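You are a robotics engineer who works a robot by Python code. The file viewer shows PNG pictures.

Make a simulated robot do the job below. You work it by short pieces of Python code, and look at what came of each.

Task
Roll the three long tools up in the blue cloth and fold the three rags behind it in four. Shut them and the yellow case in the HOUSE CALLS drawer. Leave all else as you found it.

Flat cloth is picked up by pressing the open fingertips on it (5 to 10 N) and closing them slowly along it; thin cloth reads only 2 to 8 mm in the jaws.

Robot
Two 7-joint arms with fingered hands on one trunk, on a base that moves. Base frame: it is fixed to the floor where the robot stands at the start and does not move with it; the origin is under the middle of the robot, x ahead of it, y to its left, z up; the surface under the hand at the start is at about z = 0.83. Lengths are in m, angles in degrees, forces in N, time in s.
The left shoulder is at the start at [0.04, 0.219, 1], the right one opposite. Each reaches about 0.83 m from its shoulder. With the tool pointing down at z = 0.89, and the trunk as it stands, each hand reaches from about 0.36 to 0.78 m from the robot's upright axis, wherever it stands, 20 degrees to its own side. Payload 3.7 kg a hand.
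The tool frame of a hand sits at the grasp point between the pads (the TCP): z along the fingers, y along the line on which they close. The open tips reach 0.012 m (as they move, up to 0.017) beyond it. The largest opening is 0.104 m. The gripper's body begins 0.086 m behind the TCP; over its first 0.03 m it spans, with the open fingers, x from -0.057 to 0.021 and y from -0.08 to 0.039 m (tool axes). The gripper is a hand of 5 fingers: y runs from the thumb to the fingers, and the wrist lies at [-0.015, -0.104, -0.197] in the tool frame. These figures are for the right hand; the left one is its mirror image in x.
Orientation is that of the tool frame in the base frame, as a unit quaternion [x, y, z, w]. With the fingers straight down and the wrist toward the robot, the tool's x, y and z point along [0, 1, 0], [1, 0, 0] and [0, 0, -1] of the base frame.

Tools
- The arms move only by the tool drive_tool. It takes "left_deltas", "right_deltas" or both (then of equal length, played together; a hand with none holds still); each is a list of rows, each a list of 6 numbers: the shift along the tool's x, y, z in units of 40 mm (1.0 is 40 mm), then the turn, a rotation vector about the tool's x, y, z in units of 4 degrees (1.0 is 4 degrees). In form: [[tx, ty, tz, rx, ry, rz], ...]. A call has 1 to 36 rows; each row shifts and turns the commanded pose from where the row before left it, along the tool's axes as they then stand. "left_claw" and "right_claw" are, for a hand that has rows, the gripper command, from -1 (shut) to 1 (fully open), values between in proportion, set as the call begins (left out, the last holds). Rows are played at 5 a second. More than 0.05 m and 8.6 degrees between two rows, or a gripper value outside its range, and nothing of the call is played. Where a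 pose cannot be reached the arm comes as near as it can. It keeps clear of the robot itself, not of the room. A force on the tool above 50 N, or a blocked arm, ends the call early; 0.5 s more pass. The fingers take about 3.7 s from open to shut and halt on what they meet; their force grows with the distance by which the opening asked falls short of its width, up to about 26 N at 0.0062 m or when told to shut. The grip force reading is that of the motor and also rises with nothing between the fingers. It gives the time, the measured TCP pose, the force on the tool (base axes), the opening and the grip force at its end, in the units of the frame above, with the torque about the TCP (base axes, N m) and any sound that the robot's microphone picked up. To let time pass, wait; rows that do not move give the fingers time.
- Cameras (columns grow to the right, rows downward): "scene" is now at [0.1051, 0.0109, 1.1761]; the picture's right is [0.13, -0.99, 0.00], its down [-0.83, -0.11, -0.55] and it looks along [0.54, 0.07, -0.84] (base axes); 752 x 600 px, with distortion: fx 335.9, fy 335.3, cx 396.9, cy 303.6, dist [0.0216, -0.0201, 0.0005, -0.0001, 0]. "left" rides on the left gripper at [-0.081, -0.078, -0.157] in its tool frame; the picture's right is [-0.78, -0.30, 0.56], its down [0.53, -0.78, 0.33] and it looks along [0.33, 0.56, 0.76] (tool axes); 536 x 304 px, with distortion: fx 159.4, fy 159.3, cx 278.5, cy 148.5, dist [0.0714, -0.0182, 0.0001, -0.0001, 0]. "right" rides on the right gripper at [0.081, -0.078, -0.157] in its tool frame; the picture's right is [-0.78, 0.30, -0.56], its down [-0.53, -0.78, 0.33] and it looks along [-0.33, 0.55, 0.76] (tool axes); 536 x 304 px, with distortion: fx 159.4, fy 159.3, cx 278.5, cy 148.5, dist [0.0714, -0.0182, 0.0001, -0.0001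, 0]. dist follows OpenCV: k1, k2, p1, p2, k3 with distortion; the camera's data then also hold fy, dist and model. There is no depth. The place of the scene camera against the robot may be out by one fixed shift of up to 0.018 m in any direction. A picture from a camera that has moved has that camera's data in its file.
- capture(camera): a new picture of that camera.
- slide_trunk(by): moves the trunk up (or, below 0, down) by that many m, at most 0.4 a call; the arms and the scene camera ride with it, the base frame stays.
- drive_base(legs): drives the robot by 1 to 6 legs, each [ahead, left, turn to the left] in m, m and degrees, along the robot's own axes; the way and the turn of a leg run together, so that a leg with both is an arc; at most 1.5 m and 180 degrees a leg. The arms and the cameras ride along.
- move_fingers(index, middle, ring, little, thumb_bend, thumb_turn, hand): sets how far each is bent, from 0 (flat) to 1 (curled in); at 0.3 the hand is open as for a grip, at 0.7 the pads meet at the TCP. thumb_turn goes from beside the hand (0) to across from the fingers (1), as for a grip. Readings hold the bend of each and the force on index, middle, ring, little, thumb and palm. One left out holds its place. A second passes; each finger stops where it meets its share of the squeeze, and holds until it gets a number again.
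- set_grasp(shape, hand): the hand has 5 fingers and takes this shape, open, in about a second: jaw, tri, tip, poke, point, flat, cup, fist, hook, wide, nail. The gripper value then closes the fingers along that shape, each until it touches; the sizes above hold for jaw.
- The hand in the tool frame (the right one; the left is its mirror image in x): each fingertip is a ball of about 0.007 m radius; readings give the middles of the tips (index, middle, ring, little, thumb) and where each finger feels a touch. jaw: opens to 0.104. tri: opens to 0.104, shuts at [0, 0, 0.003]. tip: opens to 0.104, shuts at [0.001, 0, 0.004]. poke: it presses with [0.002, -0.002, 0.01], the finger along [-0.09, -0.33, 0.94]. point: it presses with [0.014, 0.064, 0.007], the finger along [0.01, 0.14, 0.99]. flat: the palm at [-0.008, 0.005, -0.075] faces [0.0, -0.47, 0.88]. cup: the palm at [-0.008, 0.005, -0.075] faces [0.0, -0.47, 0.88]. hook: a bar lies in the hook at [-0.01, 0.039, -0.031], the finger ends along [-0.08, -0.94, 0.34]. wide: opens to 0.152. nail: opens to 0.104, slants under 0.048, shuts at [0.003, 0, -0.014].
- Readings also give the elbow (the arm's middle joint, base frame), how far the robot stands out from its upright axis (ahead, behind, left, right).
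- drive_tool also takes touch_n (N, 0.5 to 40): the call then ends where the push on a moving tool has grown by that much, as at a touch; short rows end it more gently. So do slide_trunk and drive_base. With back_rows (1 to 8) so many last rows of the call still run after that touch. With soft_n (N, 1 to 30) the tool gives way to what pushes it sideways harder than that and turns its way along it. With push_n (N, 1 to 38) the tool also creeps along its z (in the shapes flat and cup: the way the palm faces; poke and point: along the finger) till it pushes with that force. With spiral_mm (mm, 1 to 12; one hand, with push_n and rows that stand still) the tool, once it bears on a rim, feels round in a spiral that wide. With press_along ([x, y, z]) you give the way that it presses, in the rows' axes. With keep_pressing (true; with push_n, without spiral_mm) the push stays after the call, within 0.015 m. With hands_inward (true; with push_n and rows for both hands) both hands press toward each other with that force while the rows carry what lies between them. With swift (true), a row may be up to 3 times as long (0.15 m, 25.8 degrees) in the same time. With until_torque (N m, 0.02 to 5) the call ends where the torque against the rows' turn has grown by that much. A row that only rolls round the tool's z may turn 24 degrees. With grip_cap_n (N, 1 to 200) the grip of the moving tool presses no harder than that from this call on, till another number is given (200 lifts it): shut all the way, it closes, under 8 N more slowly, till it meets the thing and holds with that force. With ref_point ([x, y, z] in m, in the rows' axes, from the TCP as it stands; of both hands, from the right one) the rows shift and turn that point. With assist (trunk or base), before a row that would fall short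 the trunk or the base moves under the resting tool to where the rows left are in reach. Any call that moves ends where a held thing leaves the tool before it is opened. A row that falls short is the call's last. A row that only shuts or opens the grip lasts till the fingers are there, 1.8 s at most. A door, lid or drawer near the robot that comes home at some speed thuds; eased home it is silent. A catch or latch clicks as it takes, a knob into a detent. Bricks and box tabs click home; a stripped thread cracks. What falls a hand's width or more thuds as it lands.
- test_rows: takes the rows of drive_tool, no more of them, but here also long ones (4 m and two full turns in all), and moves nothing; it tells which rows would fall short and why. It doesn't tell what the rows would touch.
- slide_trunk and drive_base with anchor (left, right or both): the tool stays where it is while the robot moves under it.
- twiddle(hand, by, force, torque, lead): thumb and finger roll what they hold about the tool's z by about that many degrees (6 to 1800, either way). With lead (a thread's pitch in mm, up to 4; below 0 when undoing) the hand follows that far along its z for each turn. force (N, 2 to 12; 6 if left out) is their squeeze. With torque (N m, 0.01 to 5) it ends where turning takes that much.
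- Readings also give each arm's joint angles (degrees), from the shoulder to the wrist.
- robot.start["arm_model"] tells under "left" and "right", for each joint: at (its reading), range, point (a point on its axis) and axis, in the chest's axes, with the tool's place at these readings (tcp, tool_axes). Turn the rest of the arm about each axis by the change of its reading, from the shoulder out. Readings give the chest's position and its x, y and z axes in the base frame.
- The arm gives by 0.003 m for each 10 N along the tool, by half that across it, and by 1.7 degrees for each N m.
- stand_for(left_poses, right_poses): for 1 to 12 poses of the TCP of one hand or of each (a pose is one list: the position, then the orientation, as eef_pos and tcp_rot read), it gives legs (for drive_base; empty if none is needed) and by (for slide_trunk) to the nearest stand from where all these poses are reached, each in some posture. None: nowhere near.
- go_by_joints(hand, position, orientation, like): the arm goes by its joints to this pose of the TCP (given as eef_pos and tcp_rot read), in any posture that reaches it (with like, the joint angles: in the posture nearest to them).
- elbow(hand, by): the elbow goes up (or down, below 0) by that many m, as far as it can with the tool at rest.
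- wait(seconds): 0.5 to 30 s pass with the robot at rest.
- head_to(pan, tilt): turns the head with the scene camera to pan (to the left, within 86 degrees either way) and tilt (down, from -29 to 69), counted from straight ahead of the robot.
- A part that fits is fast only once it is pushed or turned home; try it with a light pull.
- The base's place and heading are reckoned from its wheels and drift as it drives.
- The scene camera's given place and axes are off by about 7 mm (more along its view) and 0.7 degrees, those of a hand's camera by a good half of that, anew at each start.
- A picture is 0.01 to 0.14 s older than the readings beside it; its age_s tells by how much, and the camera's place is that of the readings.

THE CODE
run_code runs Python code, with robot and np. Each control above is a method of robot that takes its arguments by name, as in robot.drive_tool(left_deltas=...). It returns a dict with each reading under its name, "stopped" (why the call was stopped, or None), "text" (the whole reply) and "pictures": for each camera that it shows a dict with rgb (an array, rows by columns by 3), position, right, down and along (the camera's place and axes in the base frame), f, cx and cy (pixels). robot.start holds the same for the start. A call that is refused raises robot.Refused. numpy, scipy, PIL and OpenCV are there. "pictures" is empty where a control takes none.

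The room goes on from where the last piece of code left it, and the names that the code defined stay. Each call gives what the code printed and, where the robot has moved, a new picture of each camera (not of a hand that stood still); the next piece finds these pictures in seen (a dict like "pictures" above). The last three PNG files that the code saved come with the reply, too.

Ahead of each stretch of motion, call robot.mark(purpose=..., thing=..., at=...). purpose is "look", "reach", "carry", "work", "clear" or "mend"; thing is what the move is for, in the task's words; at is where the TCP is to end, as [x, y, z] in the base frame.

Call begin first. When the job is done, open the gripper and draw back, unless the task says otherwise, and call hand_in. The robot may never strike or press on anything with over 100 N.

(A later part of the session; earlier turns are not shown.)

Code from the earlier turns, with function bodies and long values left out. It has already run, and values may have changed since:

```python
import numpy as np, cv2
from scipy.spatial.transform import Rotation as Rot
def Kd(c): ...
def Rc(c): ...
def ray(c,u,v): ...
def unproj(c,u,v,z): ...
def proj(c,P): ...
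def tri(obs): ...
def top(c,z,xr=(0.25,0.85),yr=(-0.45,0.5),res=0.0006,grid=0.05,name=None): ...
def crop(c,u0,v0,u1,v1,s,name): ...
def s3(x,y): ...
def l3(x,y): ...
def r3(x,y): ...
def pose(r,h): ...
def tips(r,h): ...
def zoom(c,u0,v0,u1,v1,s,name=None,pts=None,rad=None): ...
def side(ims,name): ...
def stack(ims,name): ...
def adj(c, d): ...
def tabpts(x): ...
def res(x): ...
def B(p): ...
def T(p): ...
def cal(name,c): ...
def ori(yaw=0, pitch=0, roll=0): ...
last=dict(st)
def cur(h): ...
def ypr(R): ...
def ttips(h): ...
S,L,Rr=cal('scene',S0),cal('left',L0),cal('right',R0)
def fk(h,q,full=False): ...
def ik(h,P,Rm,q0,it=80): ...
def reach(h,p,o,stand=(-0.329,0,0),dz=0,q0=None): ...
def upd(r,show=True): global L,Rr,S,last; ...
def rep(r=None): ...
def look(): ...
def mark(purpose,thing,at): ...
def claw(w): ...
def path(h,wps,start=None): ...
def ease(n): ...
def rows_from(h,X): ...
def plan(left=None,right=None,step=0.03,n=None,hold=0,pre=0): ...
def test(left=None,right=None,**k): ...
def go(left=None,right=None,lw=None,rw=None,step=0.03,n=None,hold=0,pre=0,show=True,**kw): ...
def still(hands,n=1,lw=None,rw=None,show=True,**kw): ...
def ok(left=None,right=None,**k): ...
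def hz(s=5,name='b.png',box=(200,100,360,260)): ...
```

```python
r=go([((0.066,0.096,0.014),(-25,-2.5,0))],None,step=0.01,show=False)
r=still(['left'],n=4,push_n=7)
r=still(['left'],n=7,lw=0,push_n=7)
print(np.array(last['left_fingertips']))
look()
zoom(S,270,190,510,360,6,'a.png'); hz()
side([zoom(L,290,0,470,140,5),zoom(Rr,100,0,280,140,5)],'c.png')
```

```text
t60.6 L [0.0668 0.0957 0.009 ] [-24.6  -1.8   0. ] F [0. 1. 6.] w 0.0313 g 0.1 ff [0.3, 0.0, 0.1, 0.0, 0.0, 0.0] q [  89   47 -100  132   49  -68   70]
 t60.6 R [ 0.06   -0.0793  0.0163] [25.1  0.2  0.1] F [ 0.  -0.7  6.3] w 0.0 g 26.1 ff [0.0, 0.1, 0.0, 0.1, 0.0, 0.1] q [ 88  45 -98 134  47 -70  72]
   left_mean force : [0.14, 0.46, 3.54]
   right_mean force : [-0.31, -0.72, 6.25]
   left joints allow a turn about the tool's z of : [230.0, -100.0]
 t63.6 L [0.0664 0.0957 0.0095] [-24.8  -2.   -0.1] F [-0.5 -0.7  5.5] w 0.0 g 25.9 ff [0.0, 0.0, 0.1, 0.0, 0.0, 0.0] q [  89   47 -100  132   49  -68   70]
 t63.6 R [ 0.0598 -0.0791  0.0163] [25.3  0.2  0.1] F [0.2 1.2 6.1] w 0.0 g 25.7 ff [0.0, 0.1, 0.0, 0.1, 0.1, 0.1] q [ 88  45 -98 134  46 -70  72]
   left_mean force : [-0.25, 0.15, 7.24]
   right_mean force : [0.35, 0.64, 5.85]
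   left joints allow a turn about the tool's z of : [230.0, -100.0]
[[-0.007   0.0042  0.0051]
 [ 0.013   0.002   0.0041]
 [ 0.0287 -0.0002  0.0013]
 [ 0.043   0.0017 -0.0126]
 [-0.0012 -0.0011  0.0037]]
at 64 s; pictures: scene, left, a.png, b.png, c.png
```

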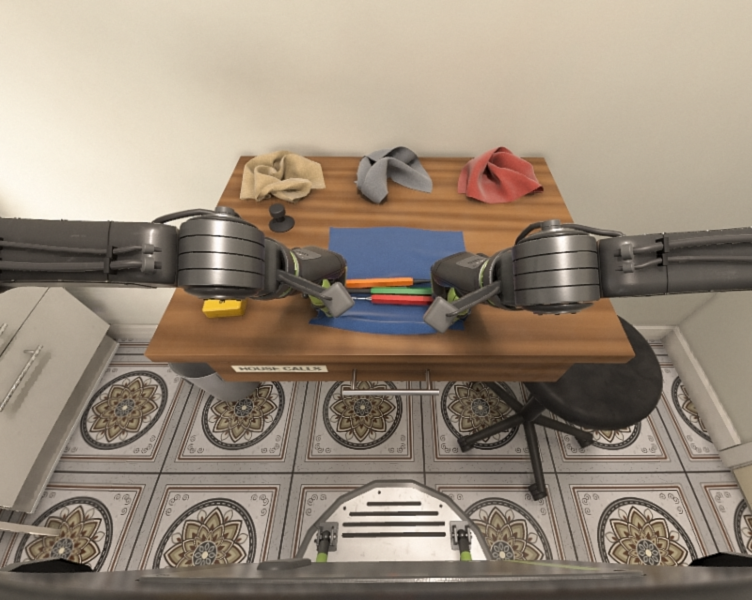

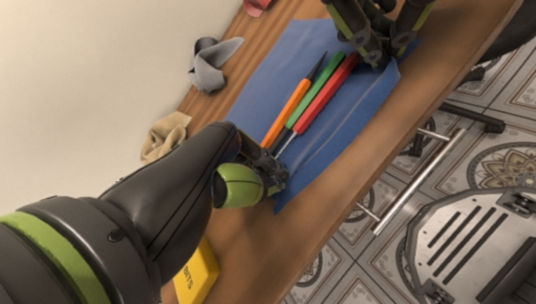

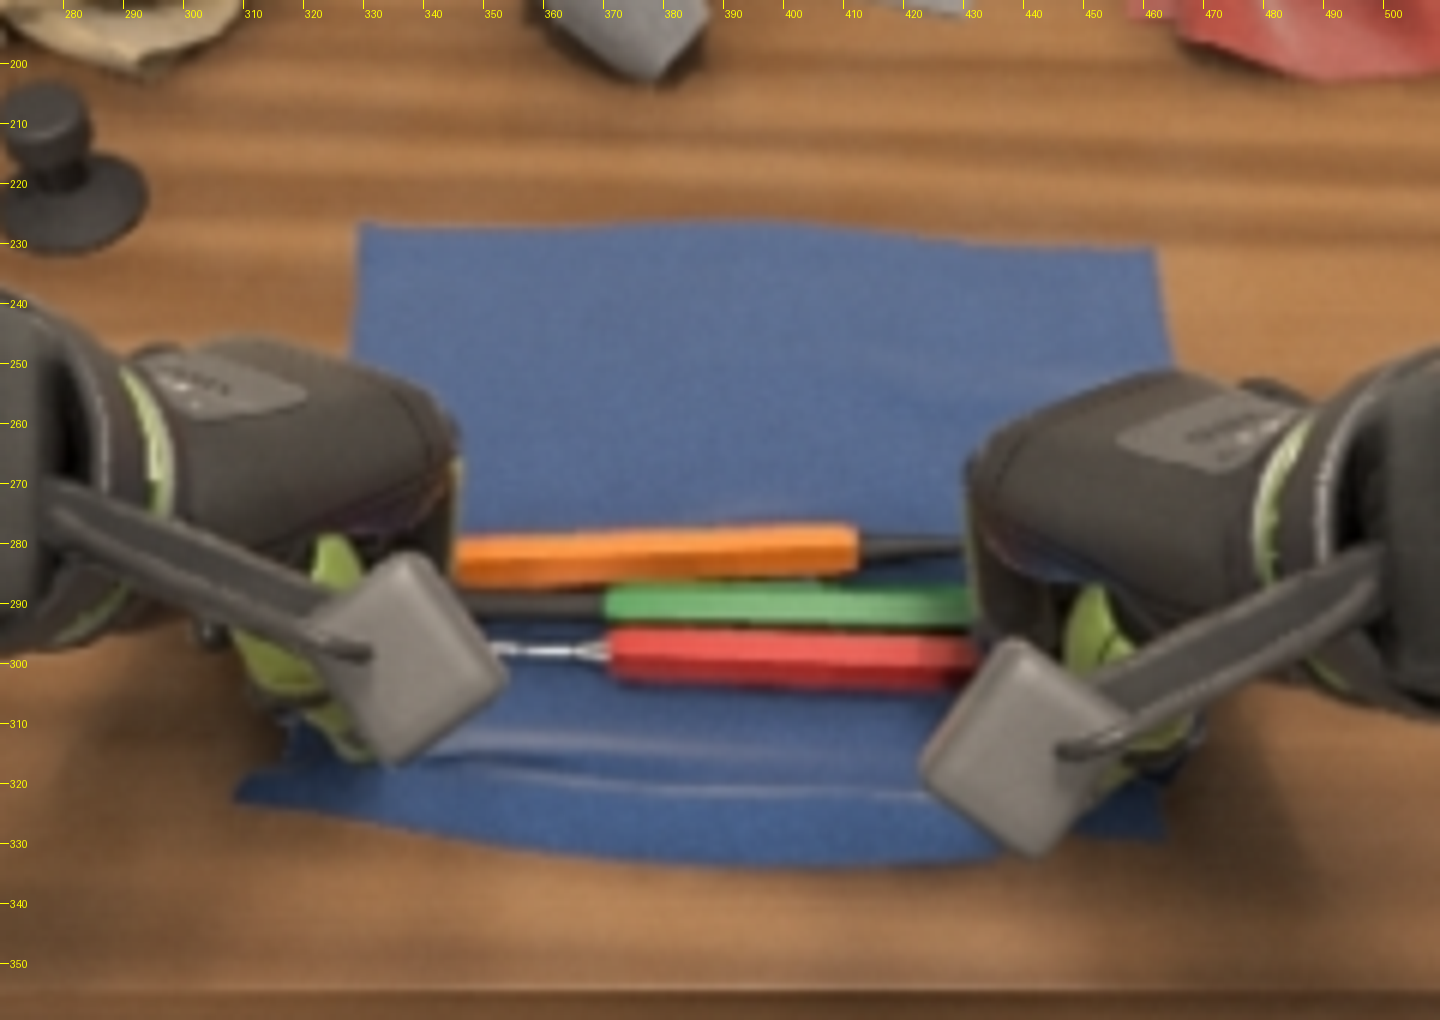

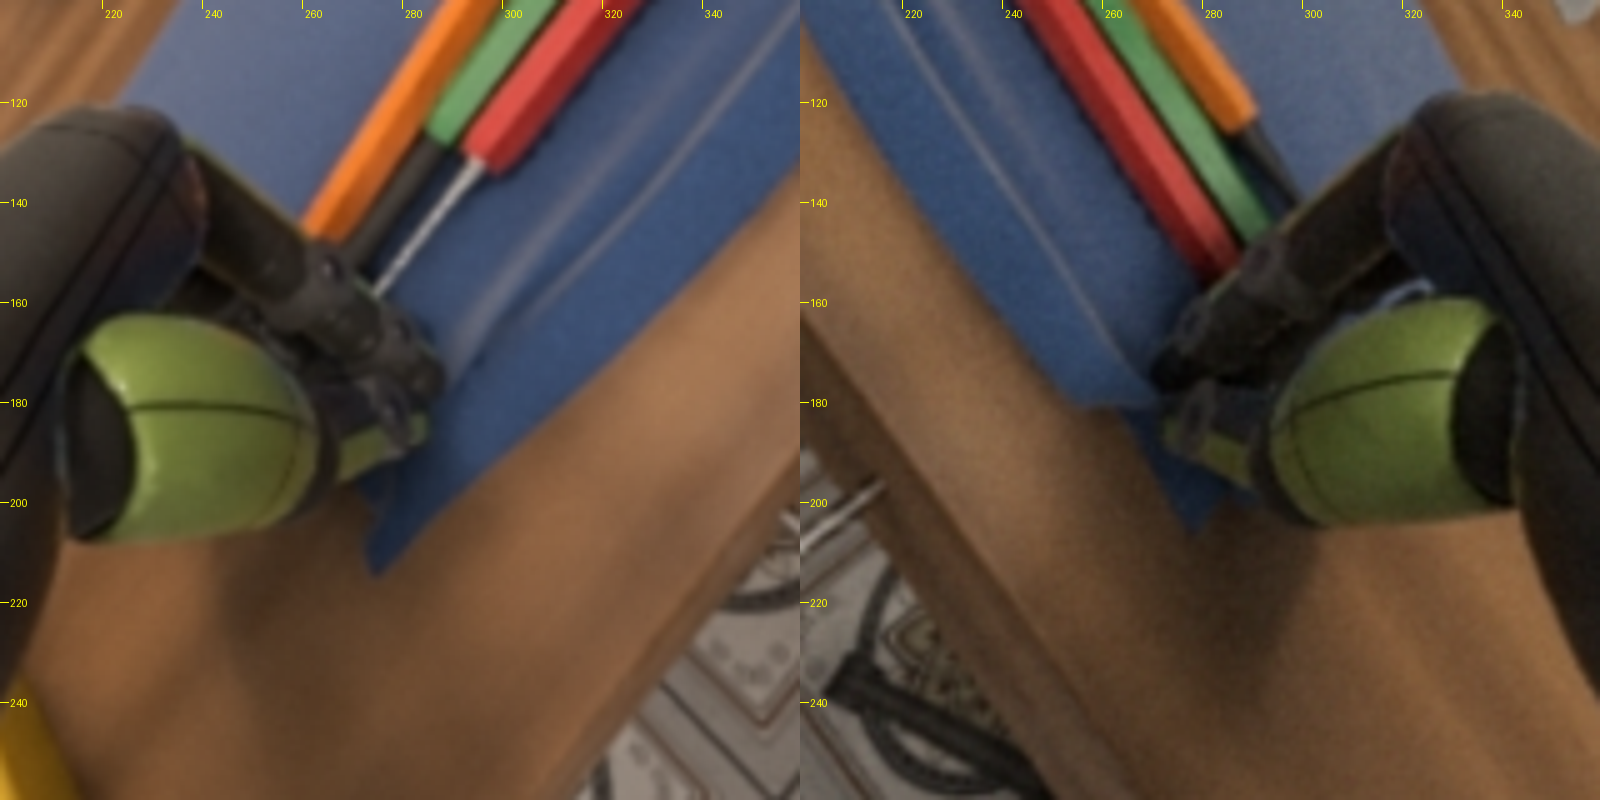

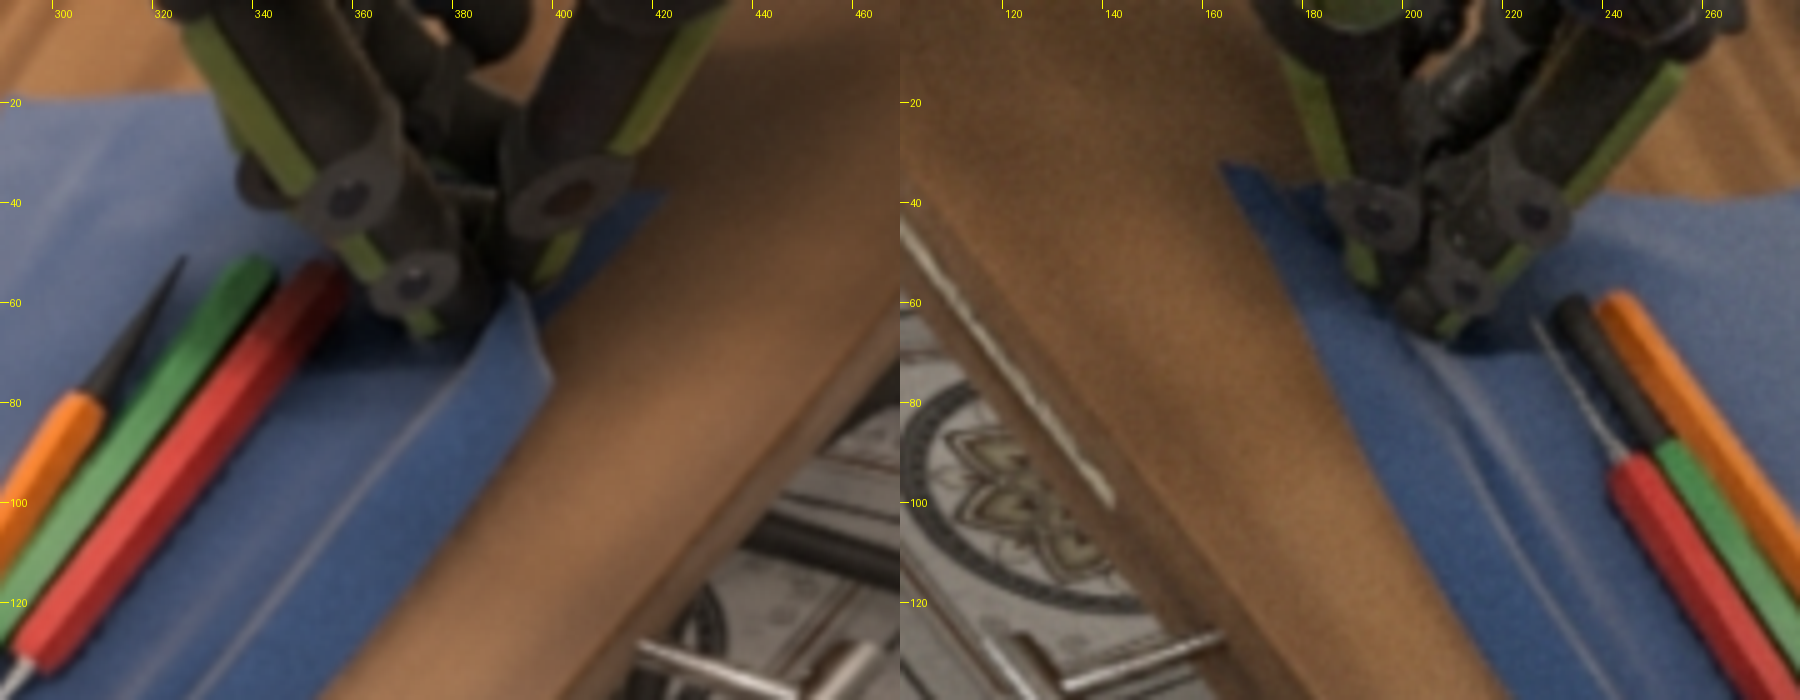

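```python
def lean(yaw,du=0,dv=0,pitch=0):
    # du>0: fingers point ahead (+u) by that angle; dv>0: fingers point left (+v)
    return ypr(Rot.from_euler('x',dv,degrees=True)*Rot.from_euler('y',-du,degrees=True)*ori(yaw,pitch,0))
mark('work','roll the tools up in the blue cloth',(0.145,0.096,0.027))
wl=[((0.070,0.096,0.024),lean(-25,-3)),((0.090,0.096,0.040),lean(-25,-12))]
wr=[((0.064,-0.080,0.030),lean(25,-2)),((0.086,-0.080,0.046),lean(25,-12))]
r=go(wl,wr,step=0.012)
look()
zoom(S,270,190,510,360,6,'a.png'); hz(box=(180,60,380,260),s=4)
```

```text
t65.5 L [0.0896 0.0963 0.0365] [-24.6 -11.2  -4.9] F [-0.3 -0.7  0. ] w 0.0 g 26.0 ff [0.1, 0.0, 0.0, 0.0, 0.0, 0.0] q [ 93  45 -96 121  72 -66  57]
 t65.5 R [ 0.0861 -0.0802  0.0428] [ 24.4 -10.8   5.1] F [ 0.   0.6 -0.4] w 0.0 g 25.8 ff [0.0, 0.1, 0.0, 0.0, 0.1, 0.1] q [ 93  43 -94 121  71 -68  58]
   left joints allow a turn about the tool's z of : [200.0, -150.0]
   right joints allow a turn about the tool's z of : [150.0, -200.0]
at 66 s; pictures: scene, right, left, a.png, b.png
```

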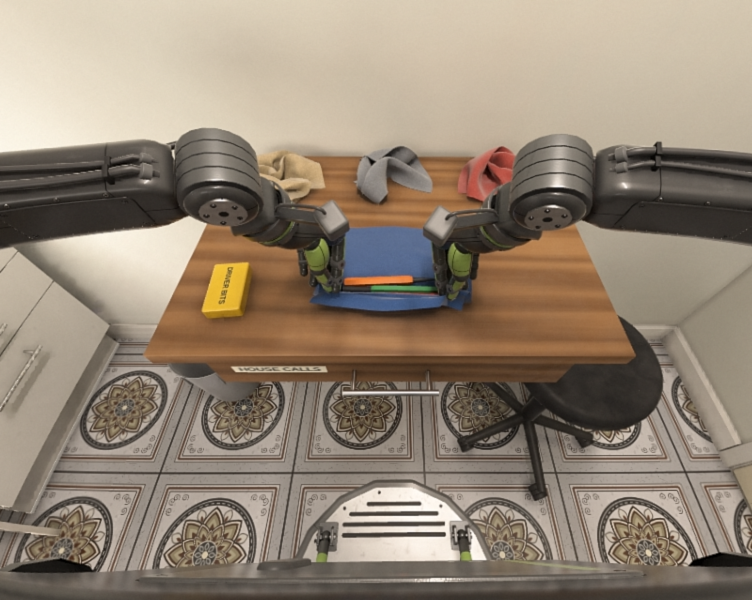

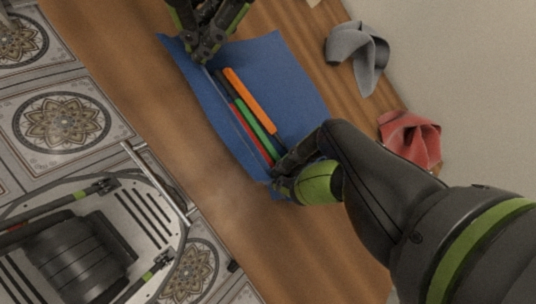

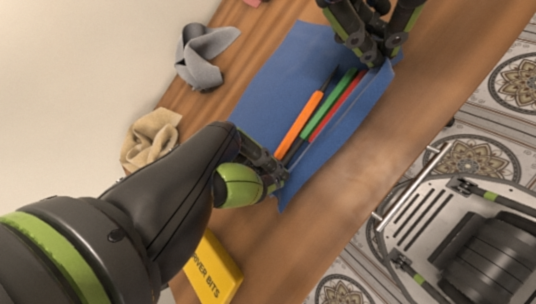

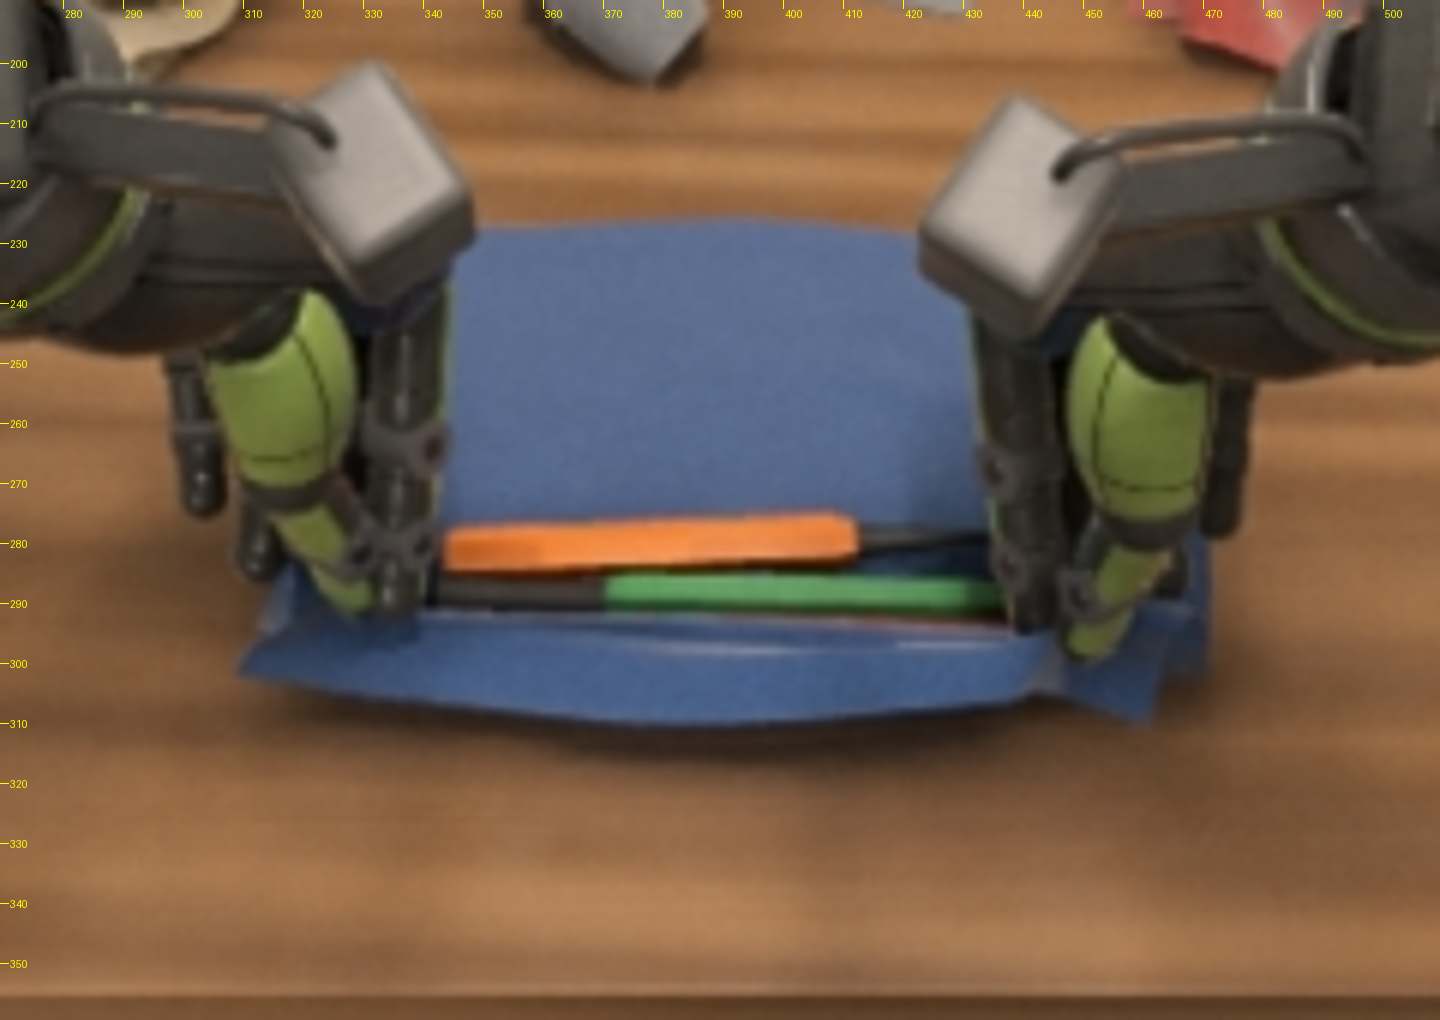

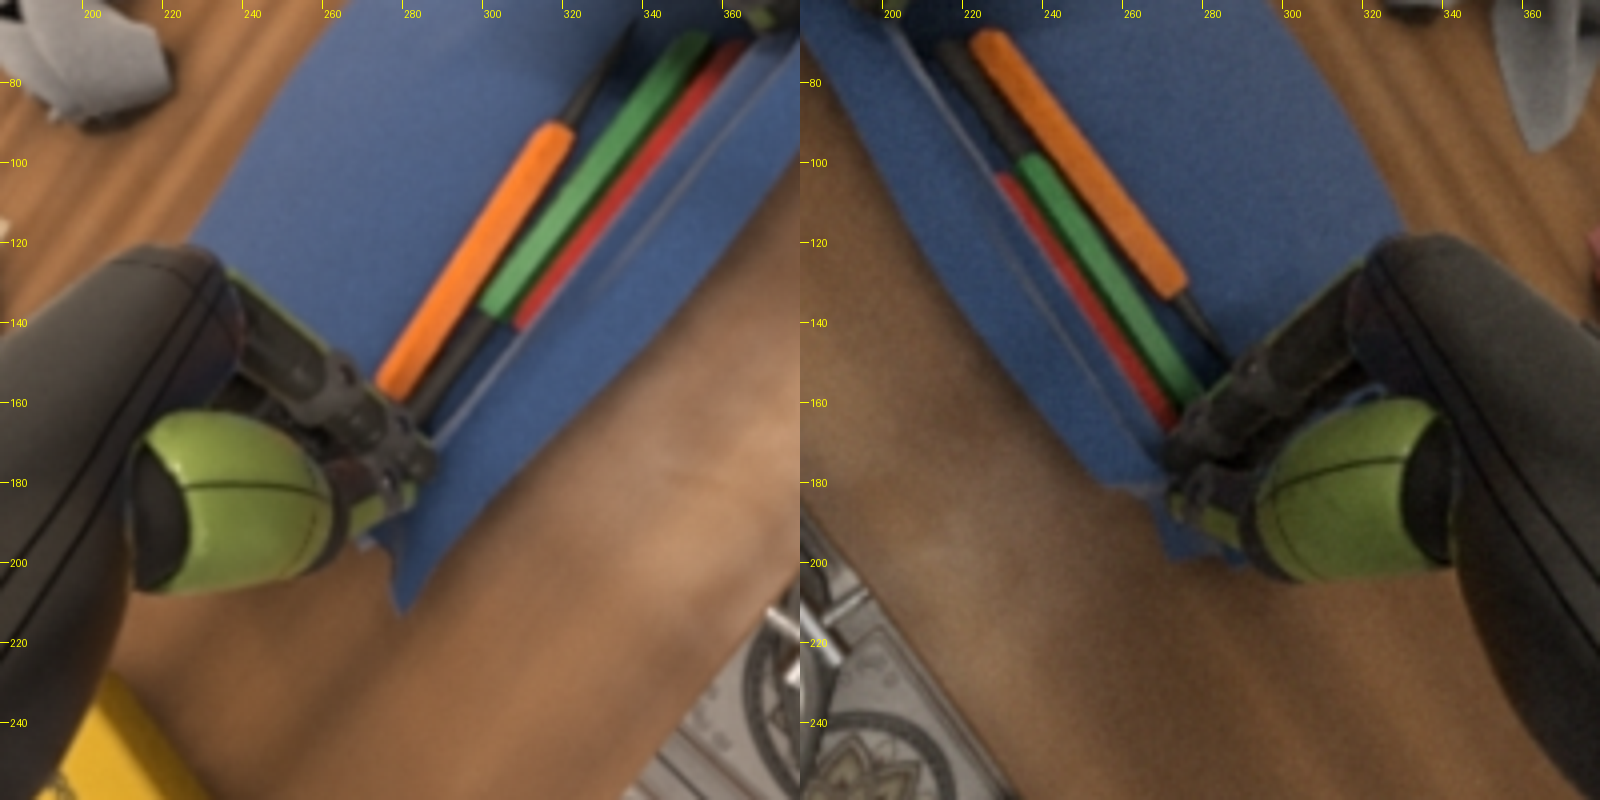

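```python
wl=[((0.115,0.096,0.047),lean(-25,-24)),((0.150,0.096,0.038),lean(-25,-40))]
wr=[((0.113,-0.080,0.053),lean(25,-24)),((0.150,-0.080,0.044),lean(25,-40))]
if ok(wl,wr,step=0.014):
    r=go(wl,wr,step=0.014)
    look()
    zoom(S,270,170,510,340,6,'a.png'); hz(box=(180,60,380,260),s=4)
```

```text
t68.7 L [0.1499 0.0961 0.0385] [-19.5 -37.2 -15.9] F [ 0.2 -0.4  0.2] w 0.0 g 26.1 ff [0.1, 0.0, 0.0, 0.1, 0.0, 0.1] q [ 90  30 -93  78 105 -80  27]
 t68.7 R [ 0.1494 -0.0801  0.0432] [ 20.  -37.3  15.8] F [ 0.   0.6 -0.3] w 0.0 g 26.0 ff [0.0, 0.0, 0.0, 0.0, 0.1, 0.0] q [ 90  27 -91  77 104 -81  28]
   left joints allow a turn about the tool's z of : [80.0, -100.0]
   right joints allow a turn about the tool's z of : [100.0, -80.0]
at 69 s; pictures: scene, right, left, a.png, b.png
```

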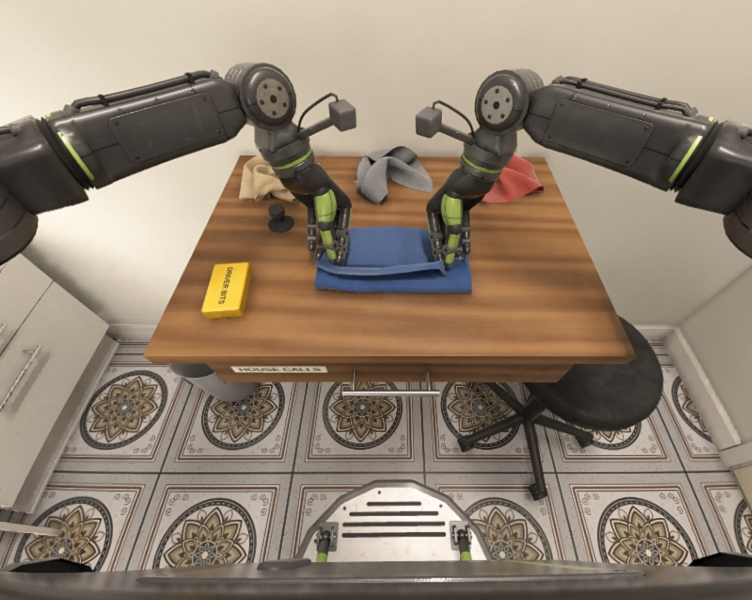

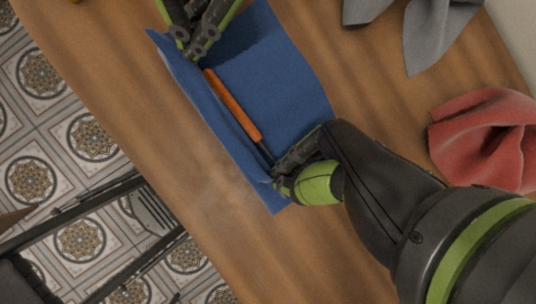

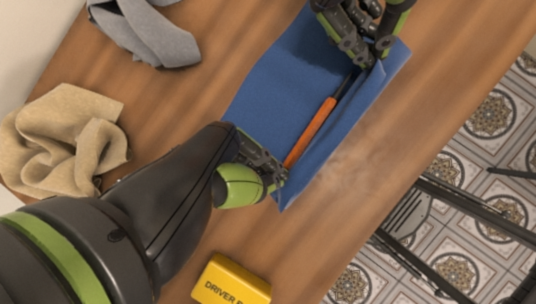

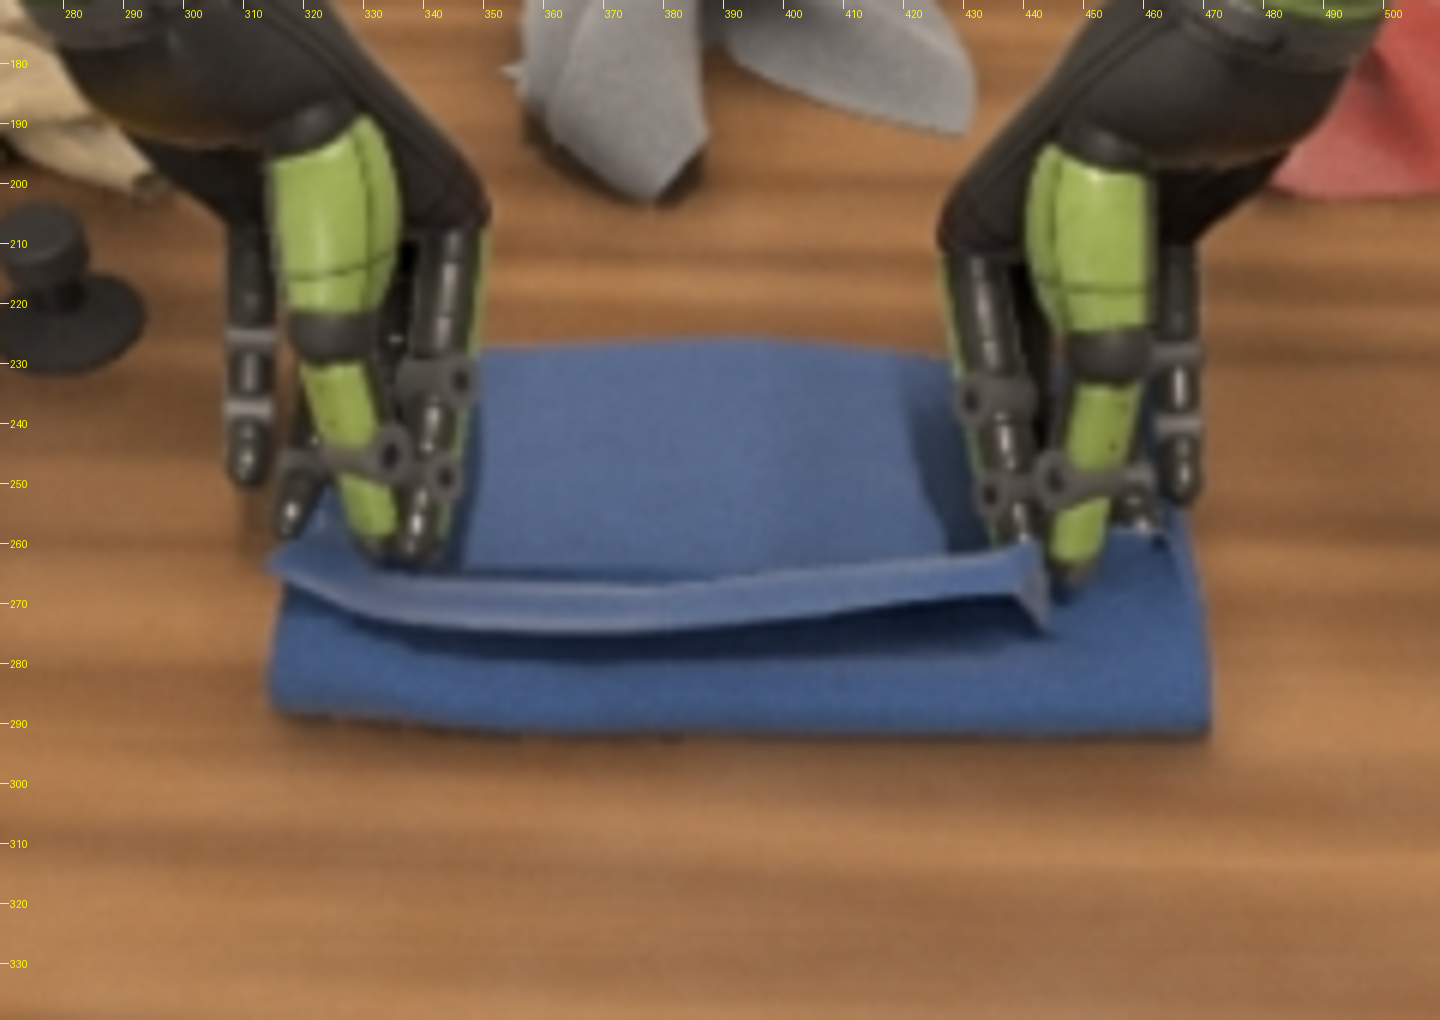

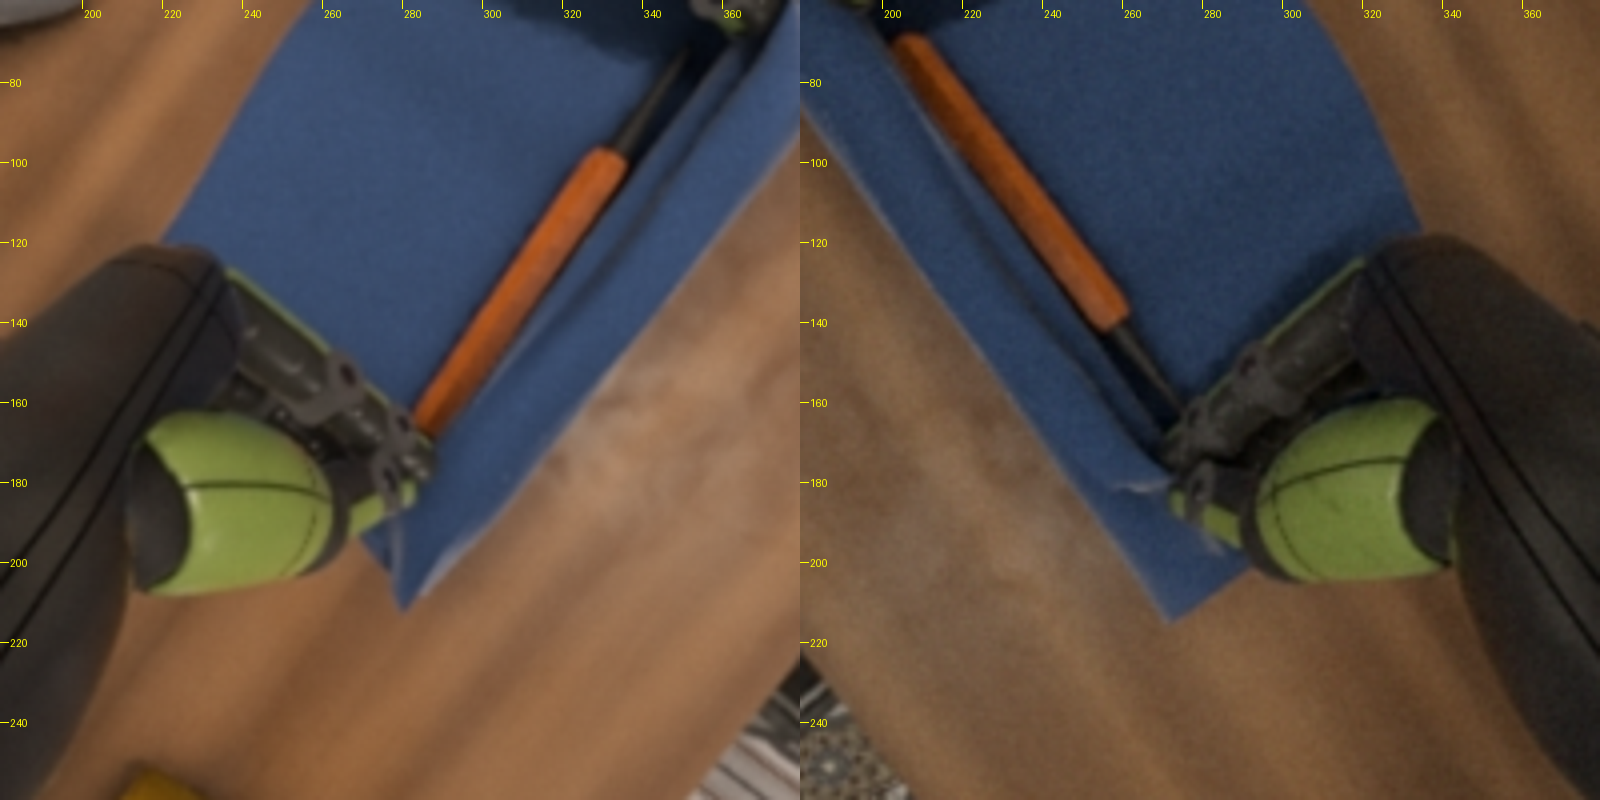

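```python
print('orange front of handle',tri([(L,331,99),(Rr,258,139)]),'end',tri([(L,285,166),(Rr,207,71)]))
print('corner left',tri([(S,313.5,263),(L,280,212),(Rr,145,29)]))
print('crease ends',unproj(S,314.5,287,0.006),unproj(S,471,291,0.006),tri([(S,471,290),(Rr,272,214),(L,411,50)]))
print('far edge',unproj(S,350,227.5,.002),unproj(S,392,225.5,.002),unproj(S,428,229,.002))
print(ttips('left'),ttips('right'),sep='\n')
side([zoom(L,290,0,430,140,6),zoom(Rr,130,0,270,140,6)],'c.png')
```

```text
orange front of handle (array([ 0.1531, -0.0265,  0.011 ]), [0.0004, 0.0004]) end (array([0.1507, 0.079 , 0.0165]), [0.0002, 0.0002])
corner left (array([0.1284, 0.1194, 0.0535]), [0.0013, 0.0011, 0.002])
crease ends [0.1181 0.1248 0.006 ] [ 0.1098 -0.127   0.006 ] (array([ 0.1091, -0.1253,  0.01  ]), [0.0008, 0.0021, 0.0018])
far edge [0.2628 0.0783 0.002 ] [ 0.2686 -0.0002  0.002 ] [ 0.2592 -0.0676  0.002 ]
[[0.1476 0.0873 0.0341]
 [0.153  0.1063 0.03  ]
 [0.1581 0.1222 0.0298]
 [0.173  0.1344 0.0354]
 [0.1509 0.0943 0.036 ]]
[[ 0.1462 -0.0716  0.0405]
 [ 0.1509 -0.0879  0.0358]
 [ 0.158  -0.1057  0.0353]
 [ 0.1713 -0.1179  0.0403]
 [ 0.1431 -0.0829  0.0444]]
at 69 s; pictures: c.png
```

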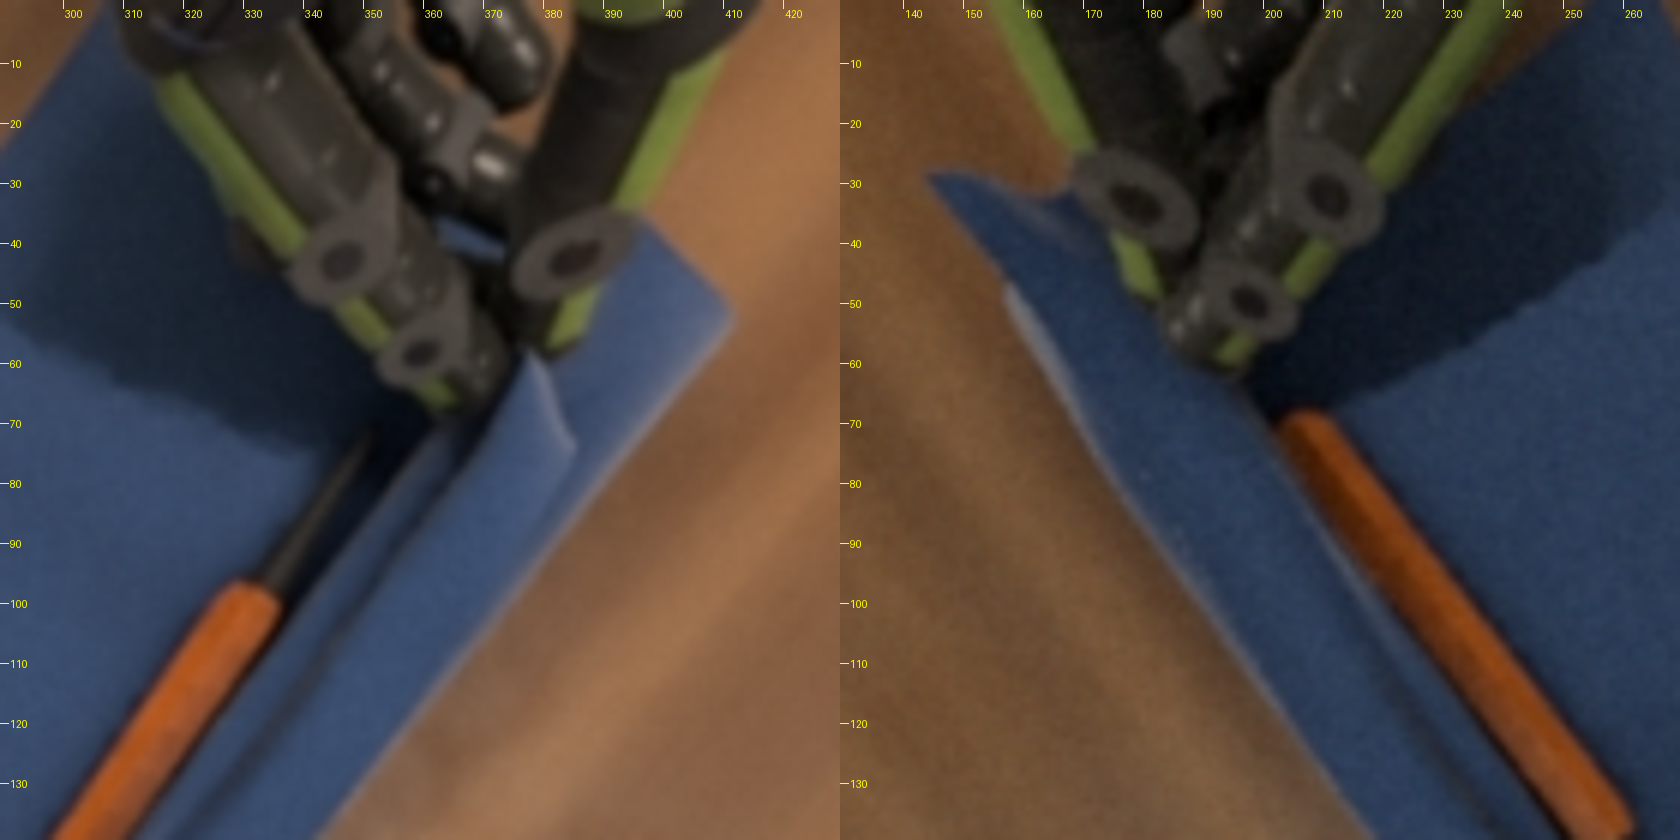

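```python
r=go([((0.155,0.096,0.030),lean(-25,-40))],[((0.155,-0.080,0.036),lean(25,-40))],step=0.008,show=False)
r=still(['right'],rw=0.018,show=False)
r=go(None,[((0.18,-0.084,0.058),lean(25,-32)),((0.225,-0.098,0.055),(15,-4,0))],rw=0.032,step=0.02)
look()
zoom(S,270,170,510,340,6,'a.png'); hz(box=(140,20,420,260),s=3)
```

```text
t76.3 L [0.1556 0.0953 0.0295] [-19.8 -37.4 -15.8] F [0.2 0.1 0.1] w 0.0 g 26.7 ff [0.1, 0.0, 0.0, 0.0, 0.1, 0.0] q [ 89  29 -93  76 104 -80  26]
 t76.3 R [ 0.2252 -0.0978  0.0552] [15.1 -3.7  0.2] F [-0.   0.1  0. ] w 0.0308 g 0.1 ff [0.0, 0.0, 0.1, 0.0, 0.0, 0.0] q [ 95  35 -97  97  68 -64  54]
   right joints allow a turn about the tool's z of : [130.0, -110.0]
at 76 s; pictures: scene, right, left, a.png, b.png
```

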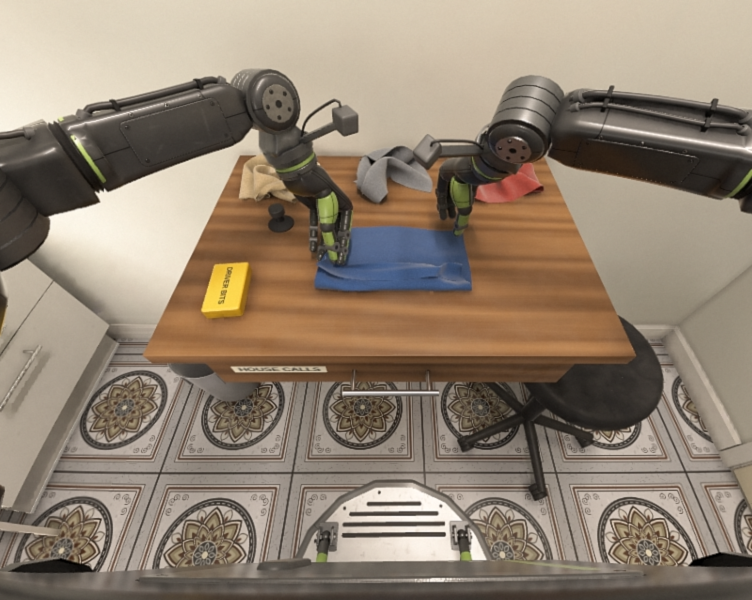

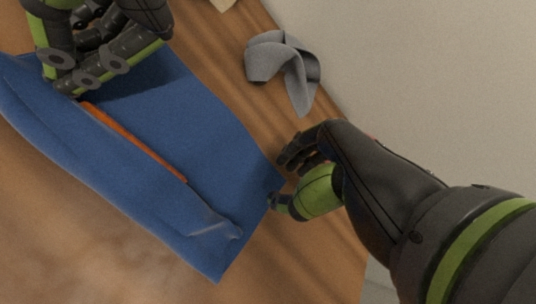

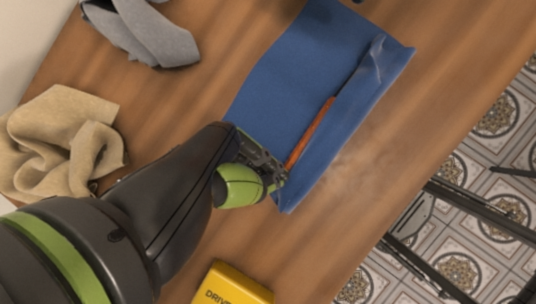

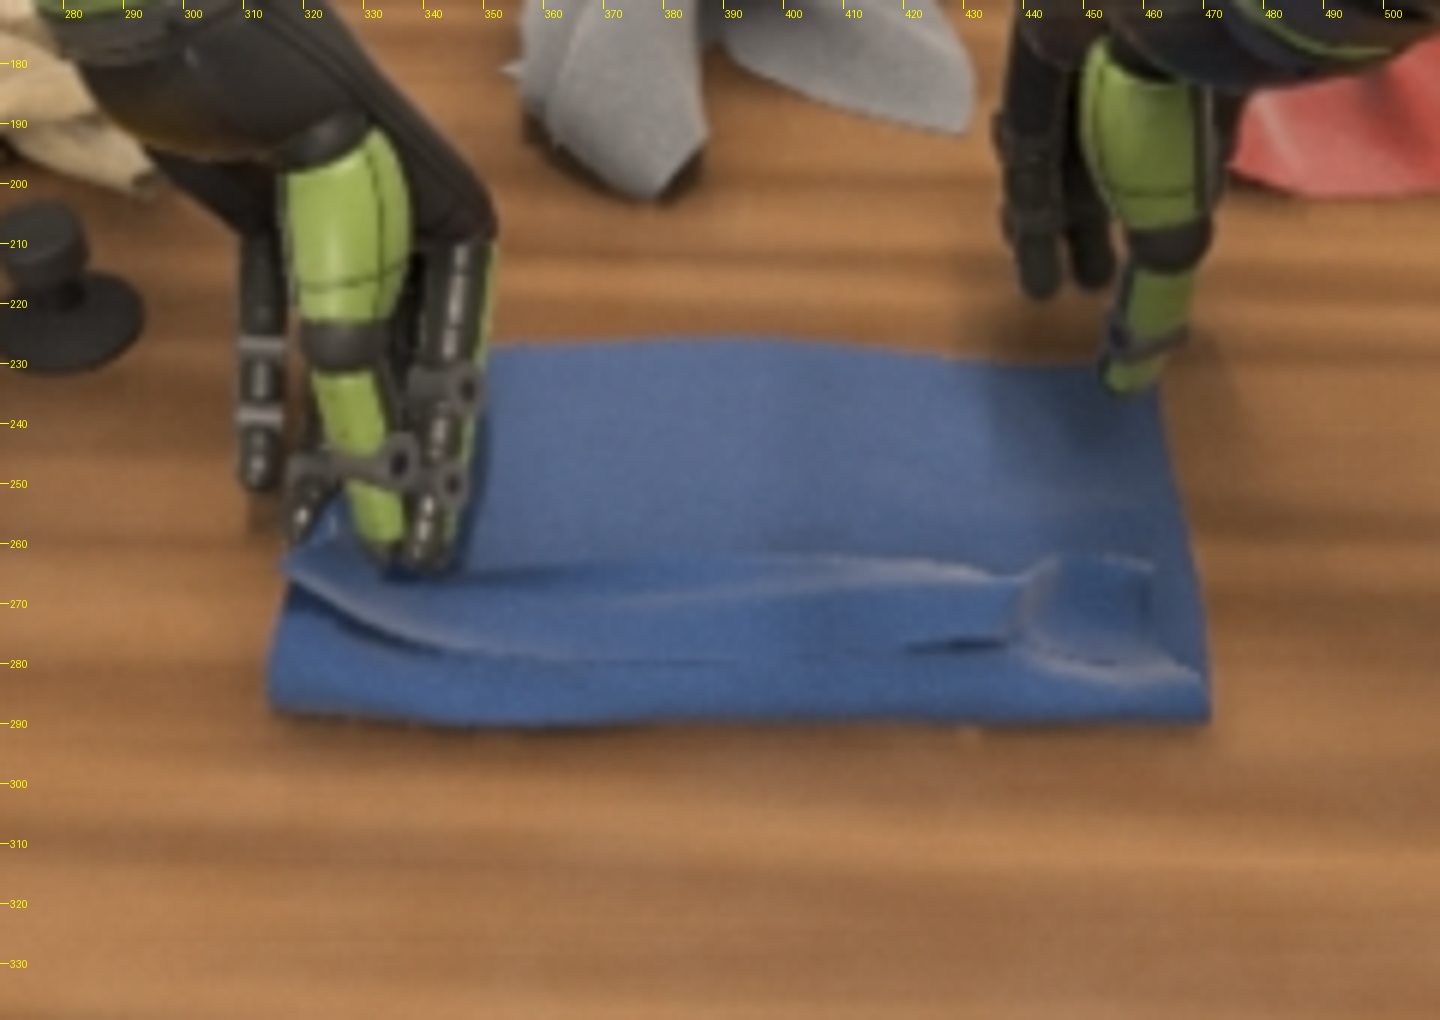

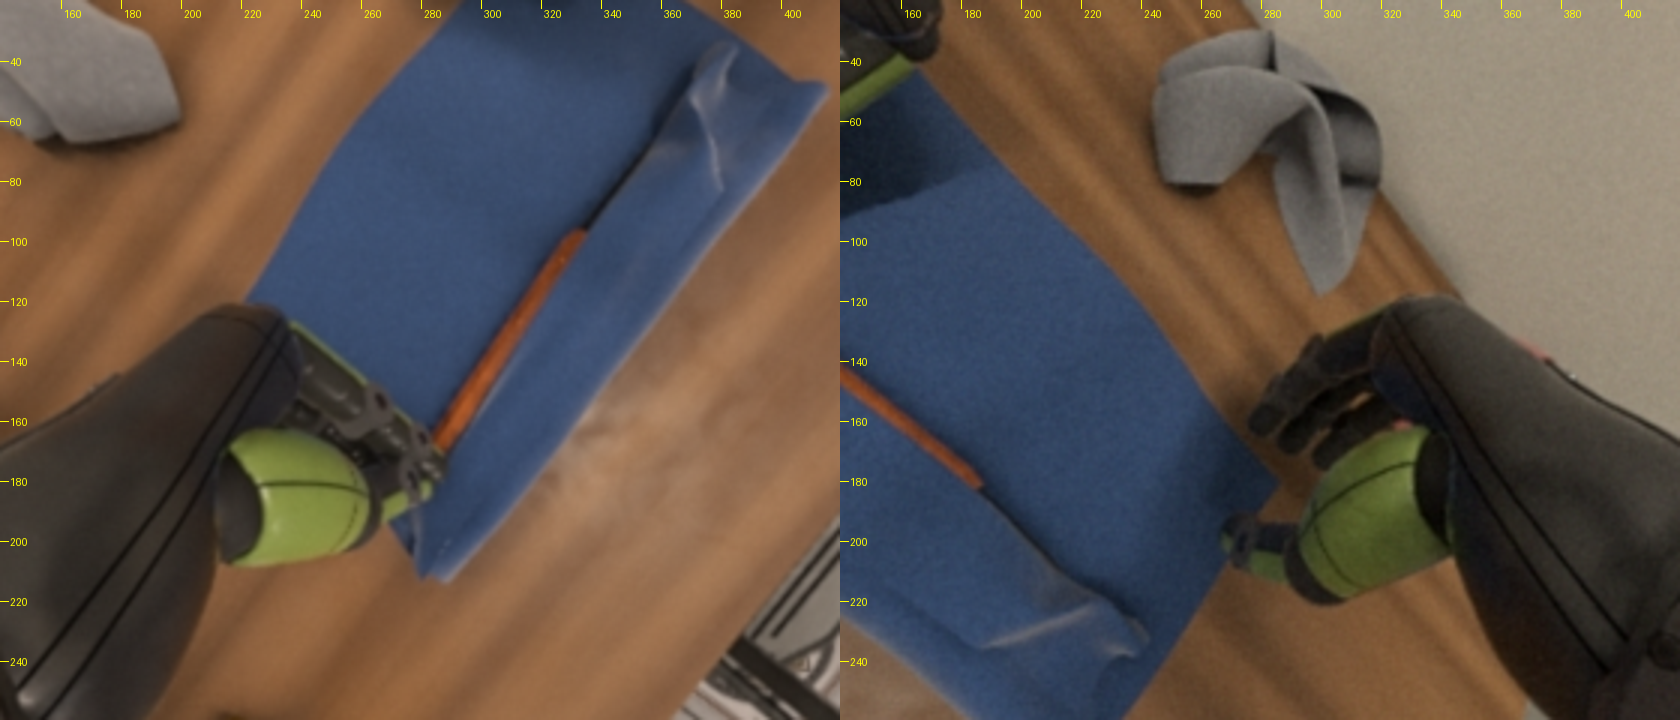

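```python
r=still(['left'],lw=0.02,show=False)
r=go([((0.172,0.098,0.05),lean(-24,-36)),((0.175,0.10,0.07),lean(-18,-22))],None,lw=0.03,step=0.02)
look()
zoom(S,290,200,490,320,8,'a.png'); 
side([zoom(L,230,40,430,280,4),zoom(Rr,0,30,260,290,4)],'b.png')
```

```text
t79.4 L [0.1751 0.0998 0.07  ] [-16.9 -20.8  -6.7] F [ 0.1  0.2 -0.3] w 0.0294 g 0.1 ff [0.0, 0.0, 0.0, 0.0, 0.0, 0.0] q [ 97  34 -95  92  90 -72  42]
 t79.4 R [ 0.2254 -0.0978  0.0551] [15.1 -3.8  0.3] F [-0.   0.1 -0.2] w 0.0308 g 0.0 ff [0.0, 0.0, 0.0, 0.0, 0.0, 0.0] q [ 95  35 -97  97  68 -64  54]
   left joints allow a turn about the tool's z of : [100.0, -120.0]
at 79 s; pictures: scene, left, a.png, b.png
```

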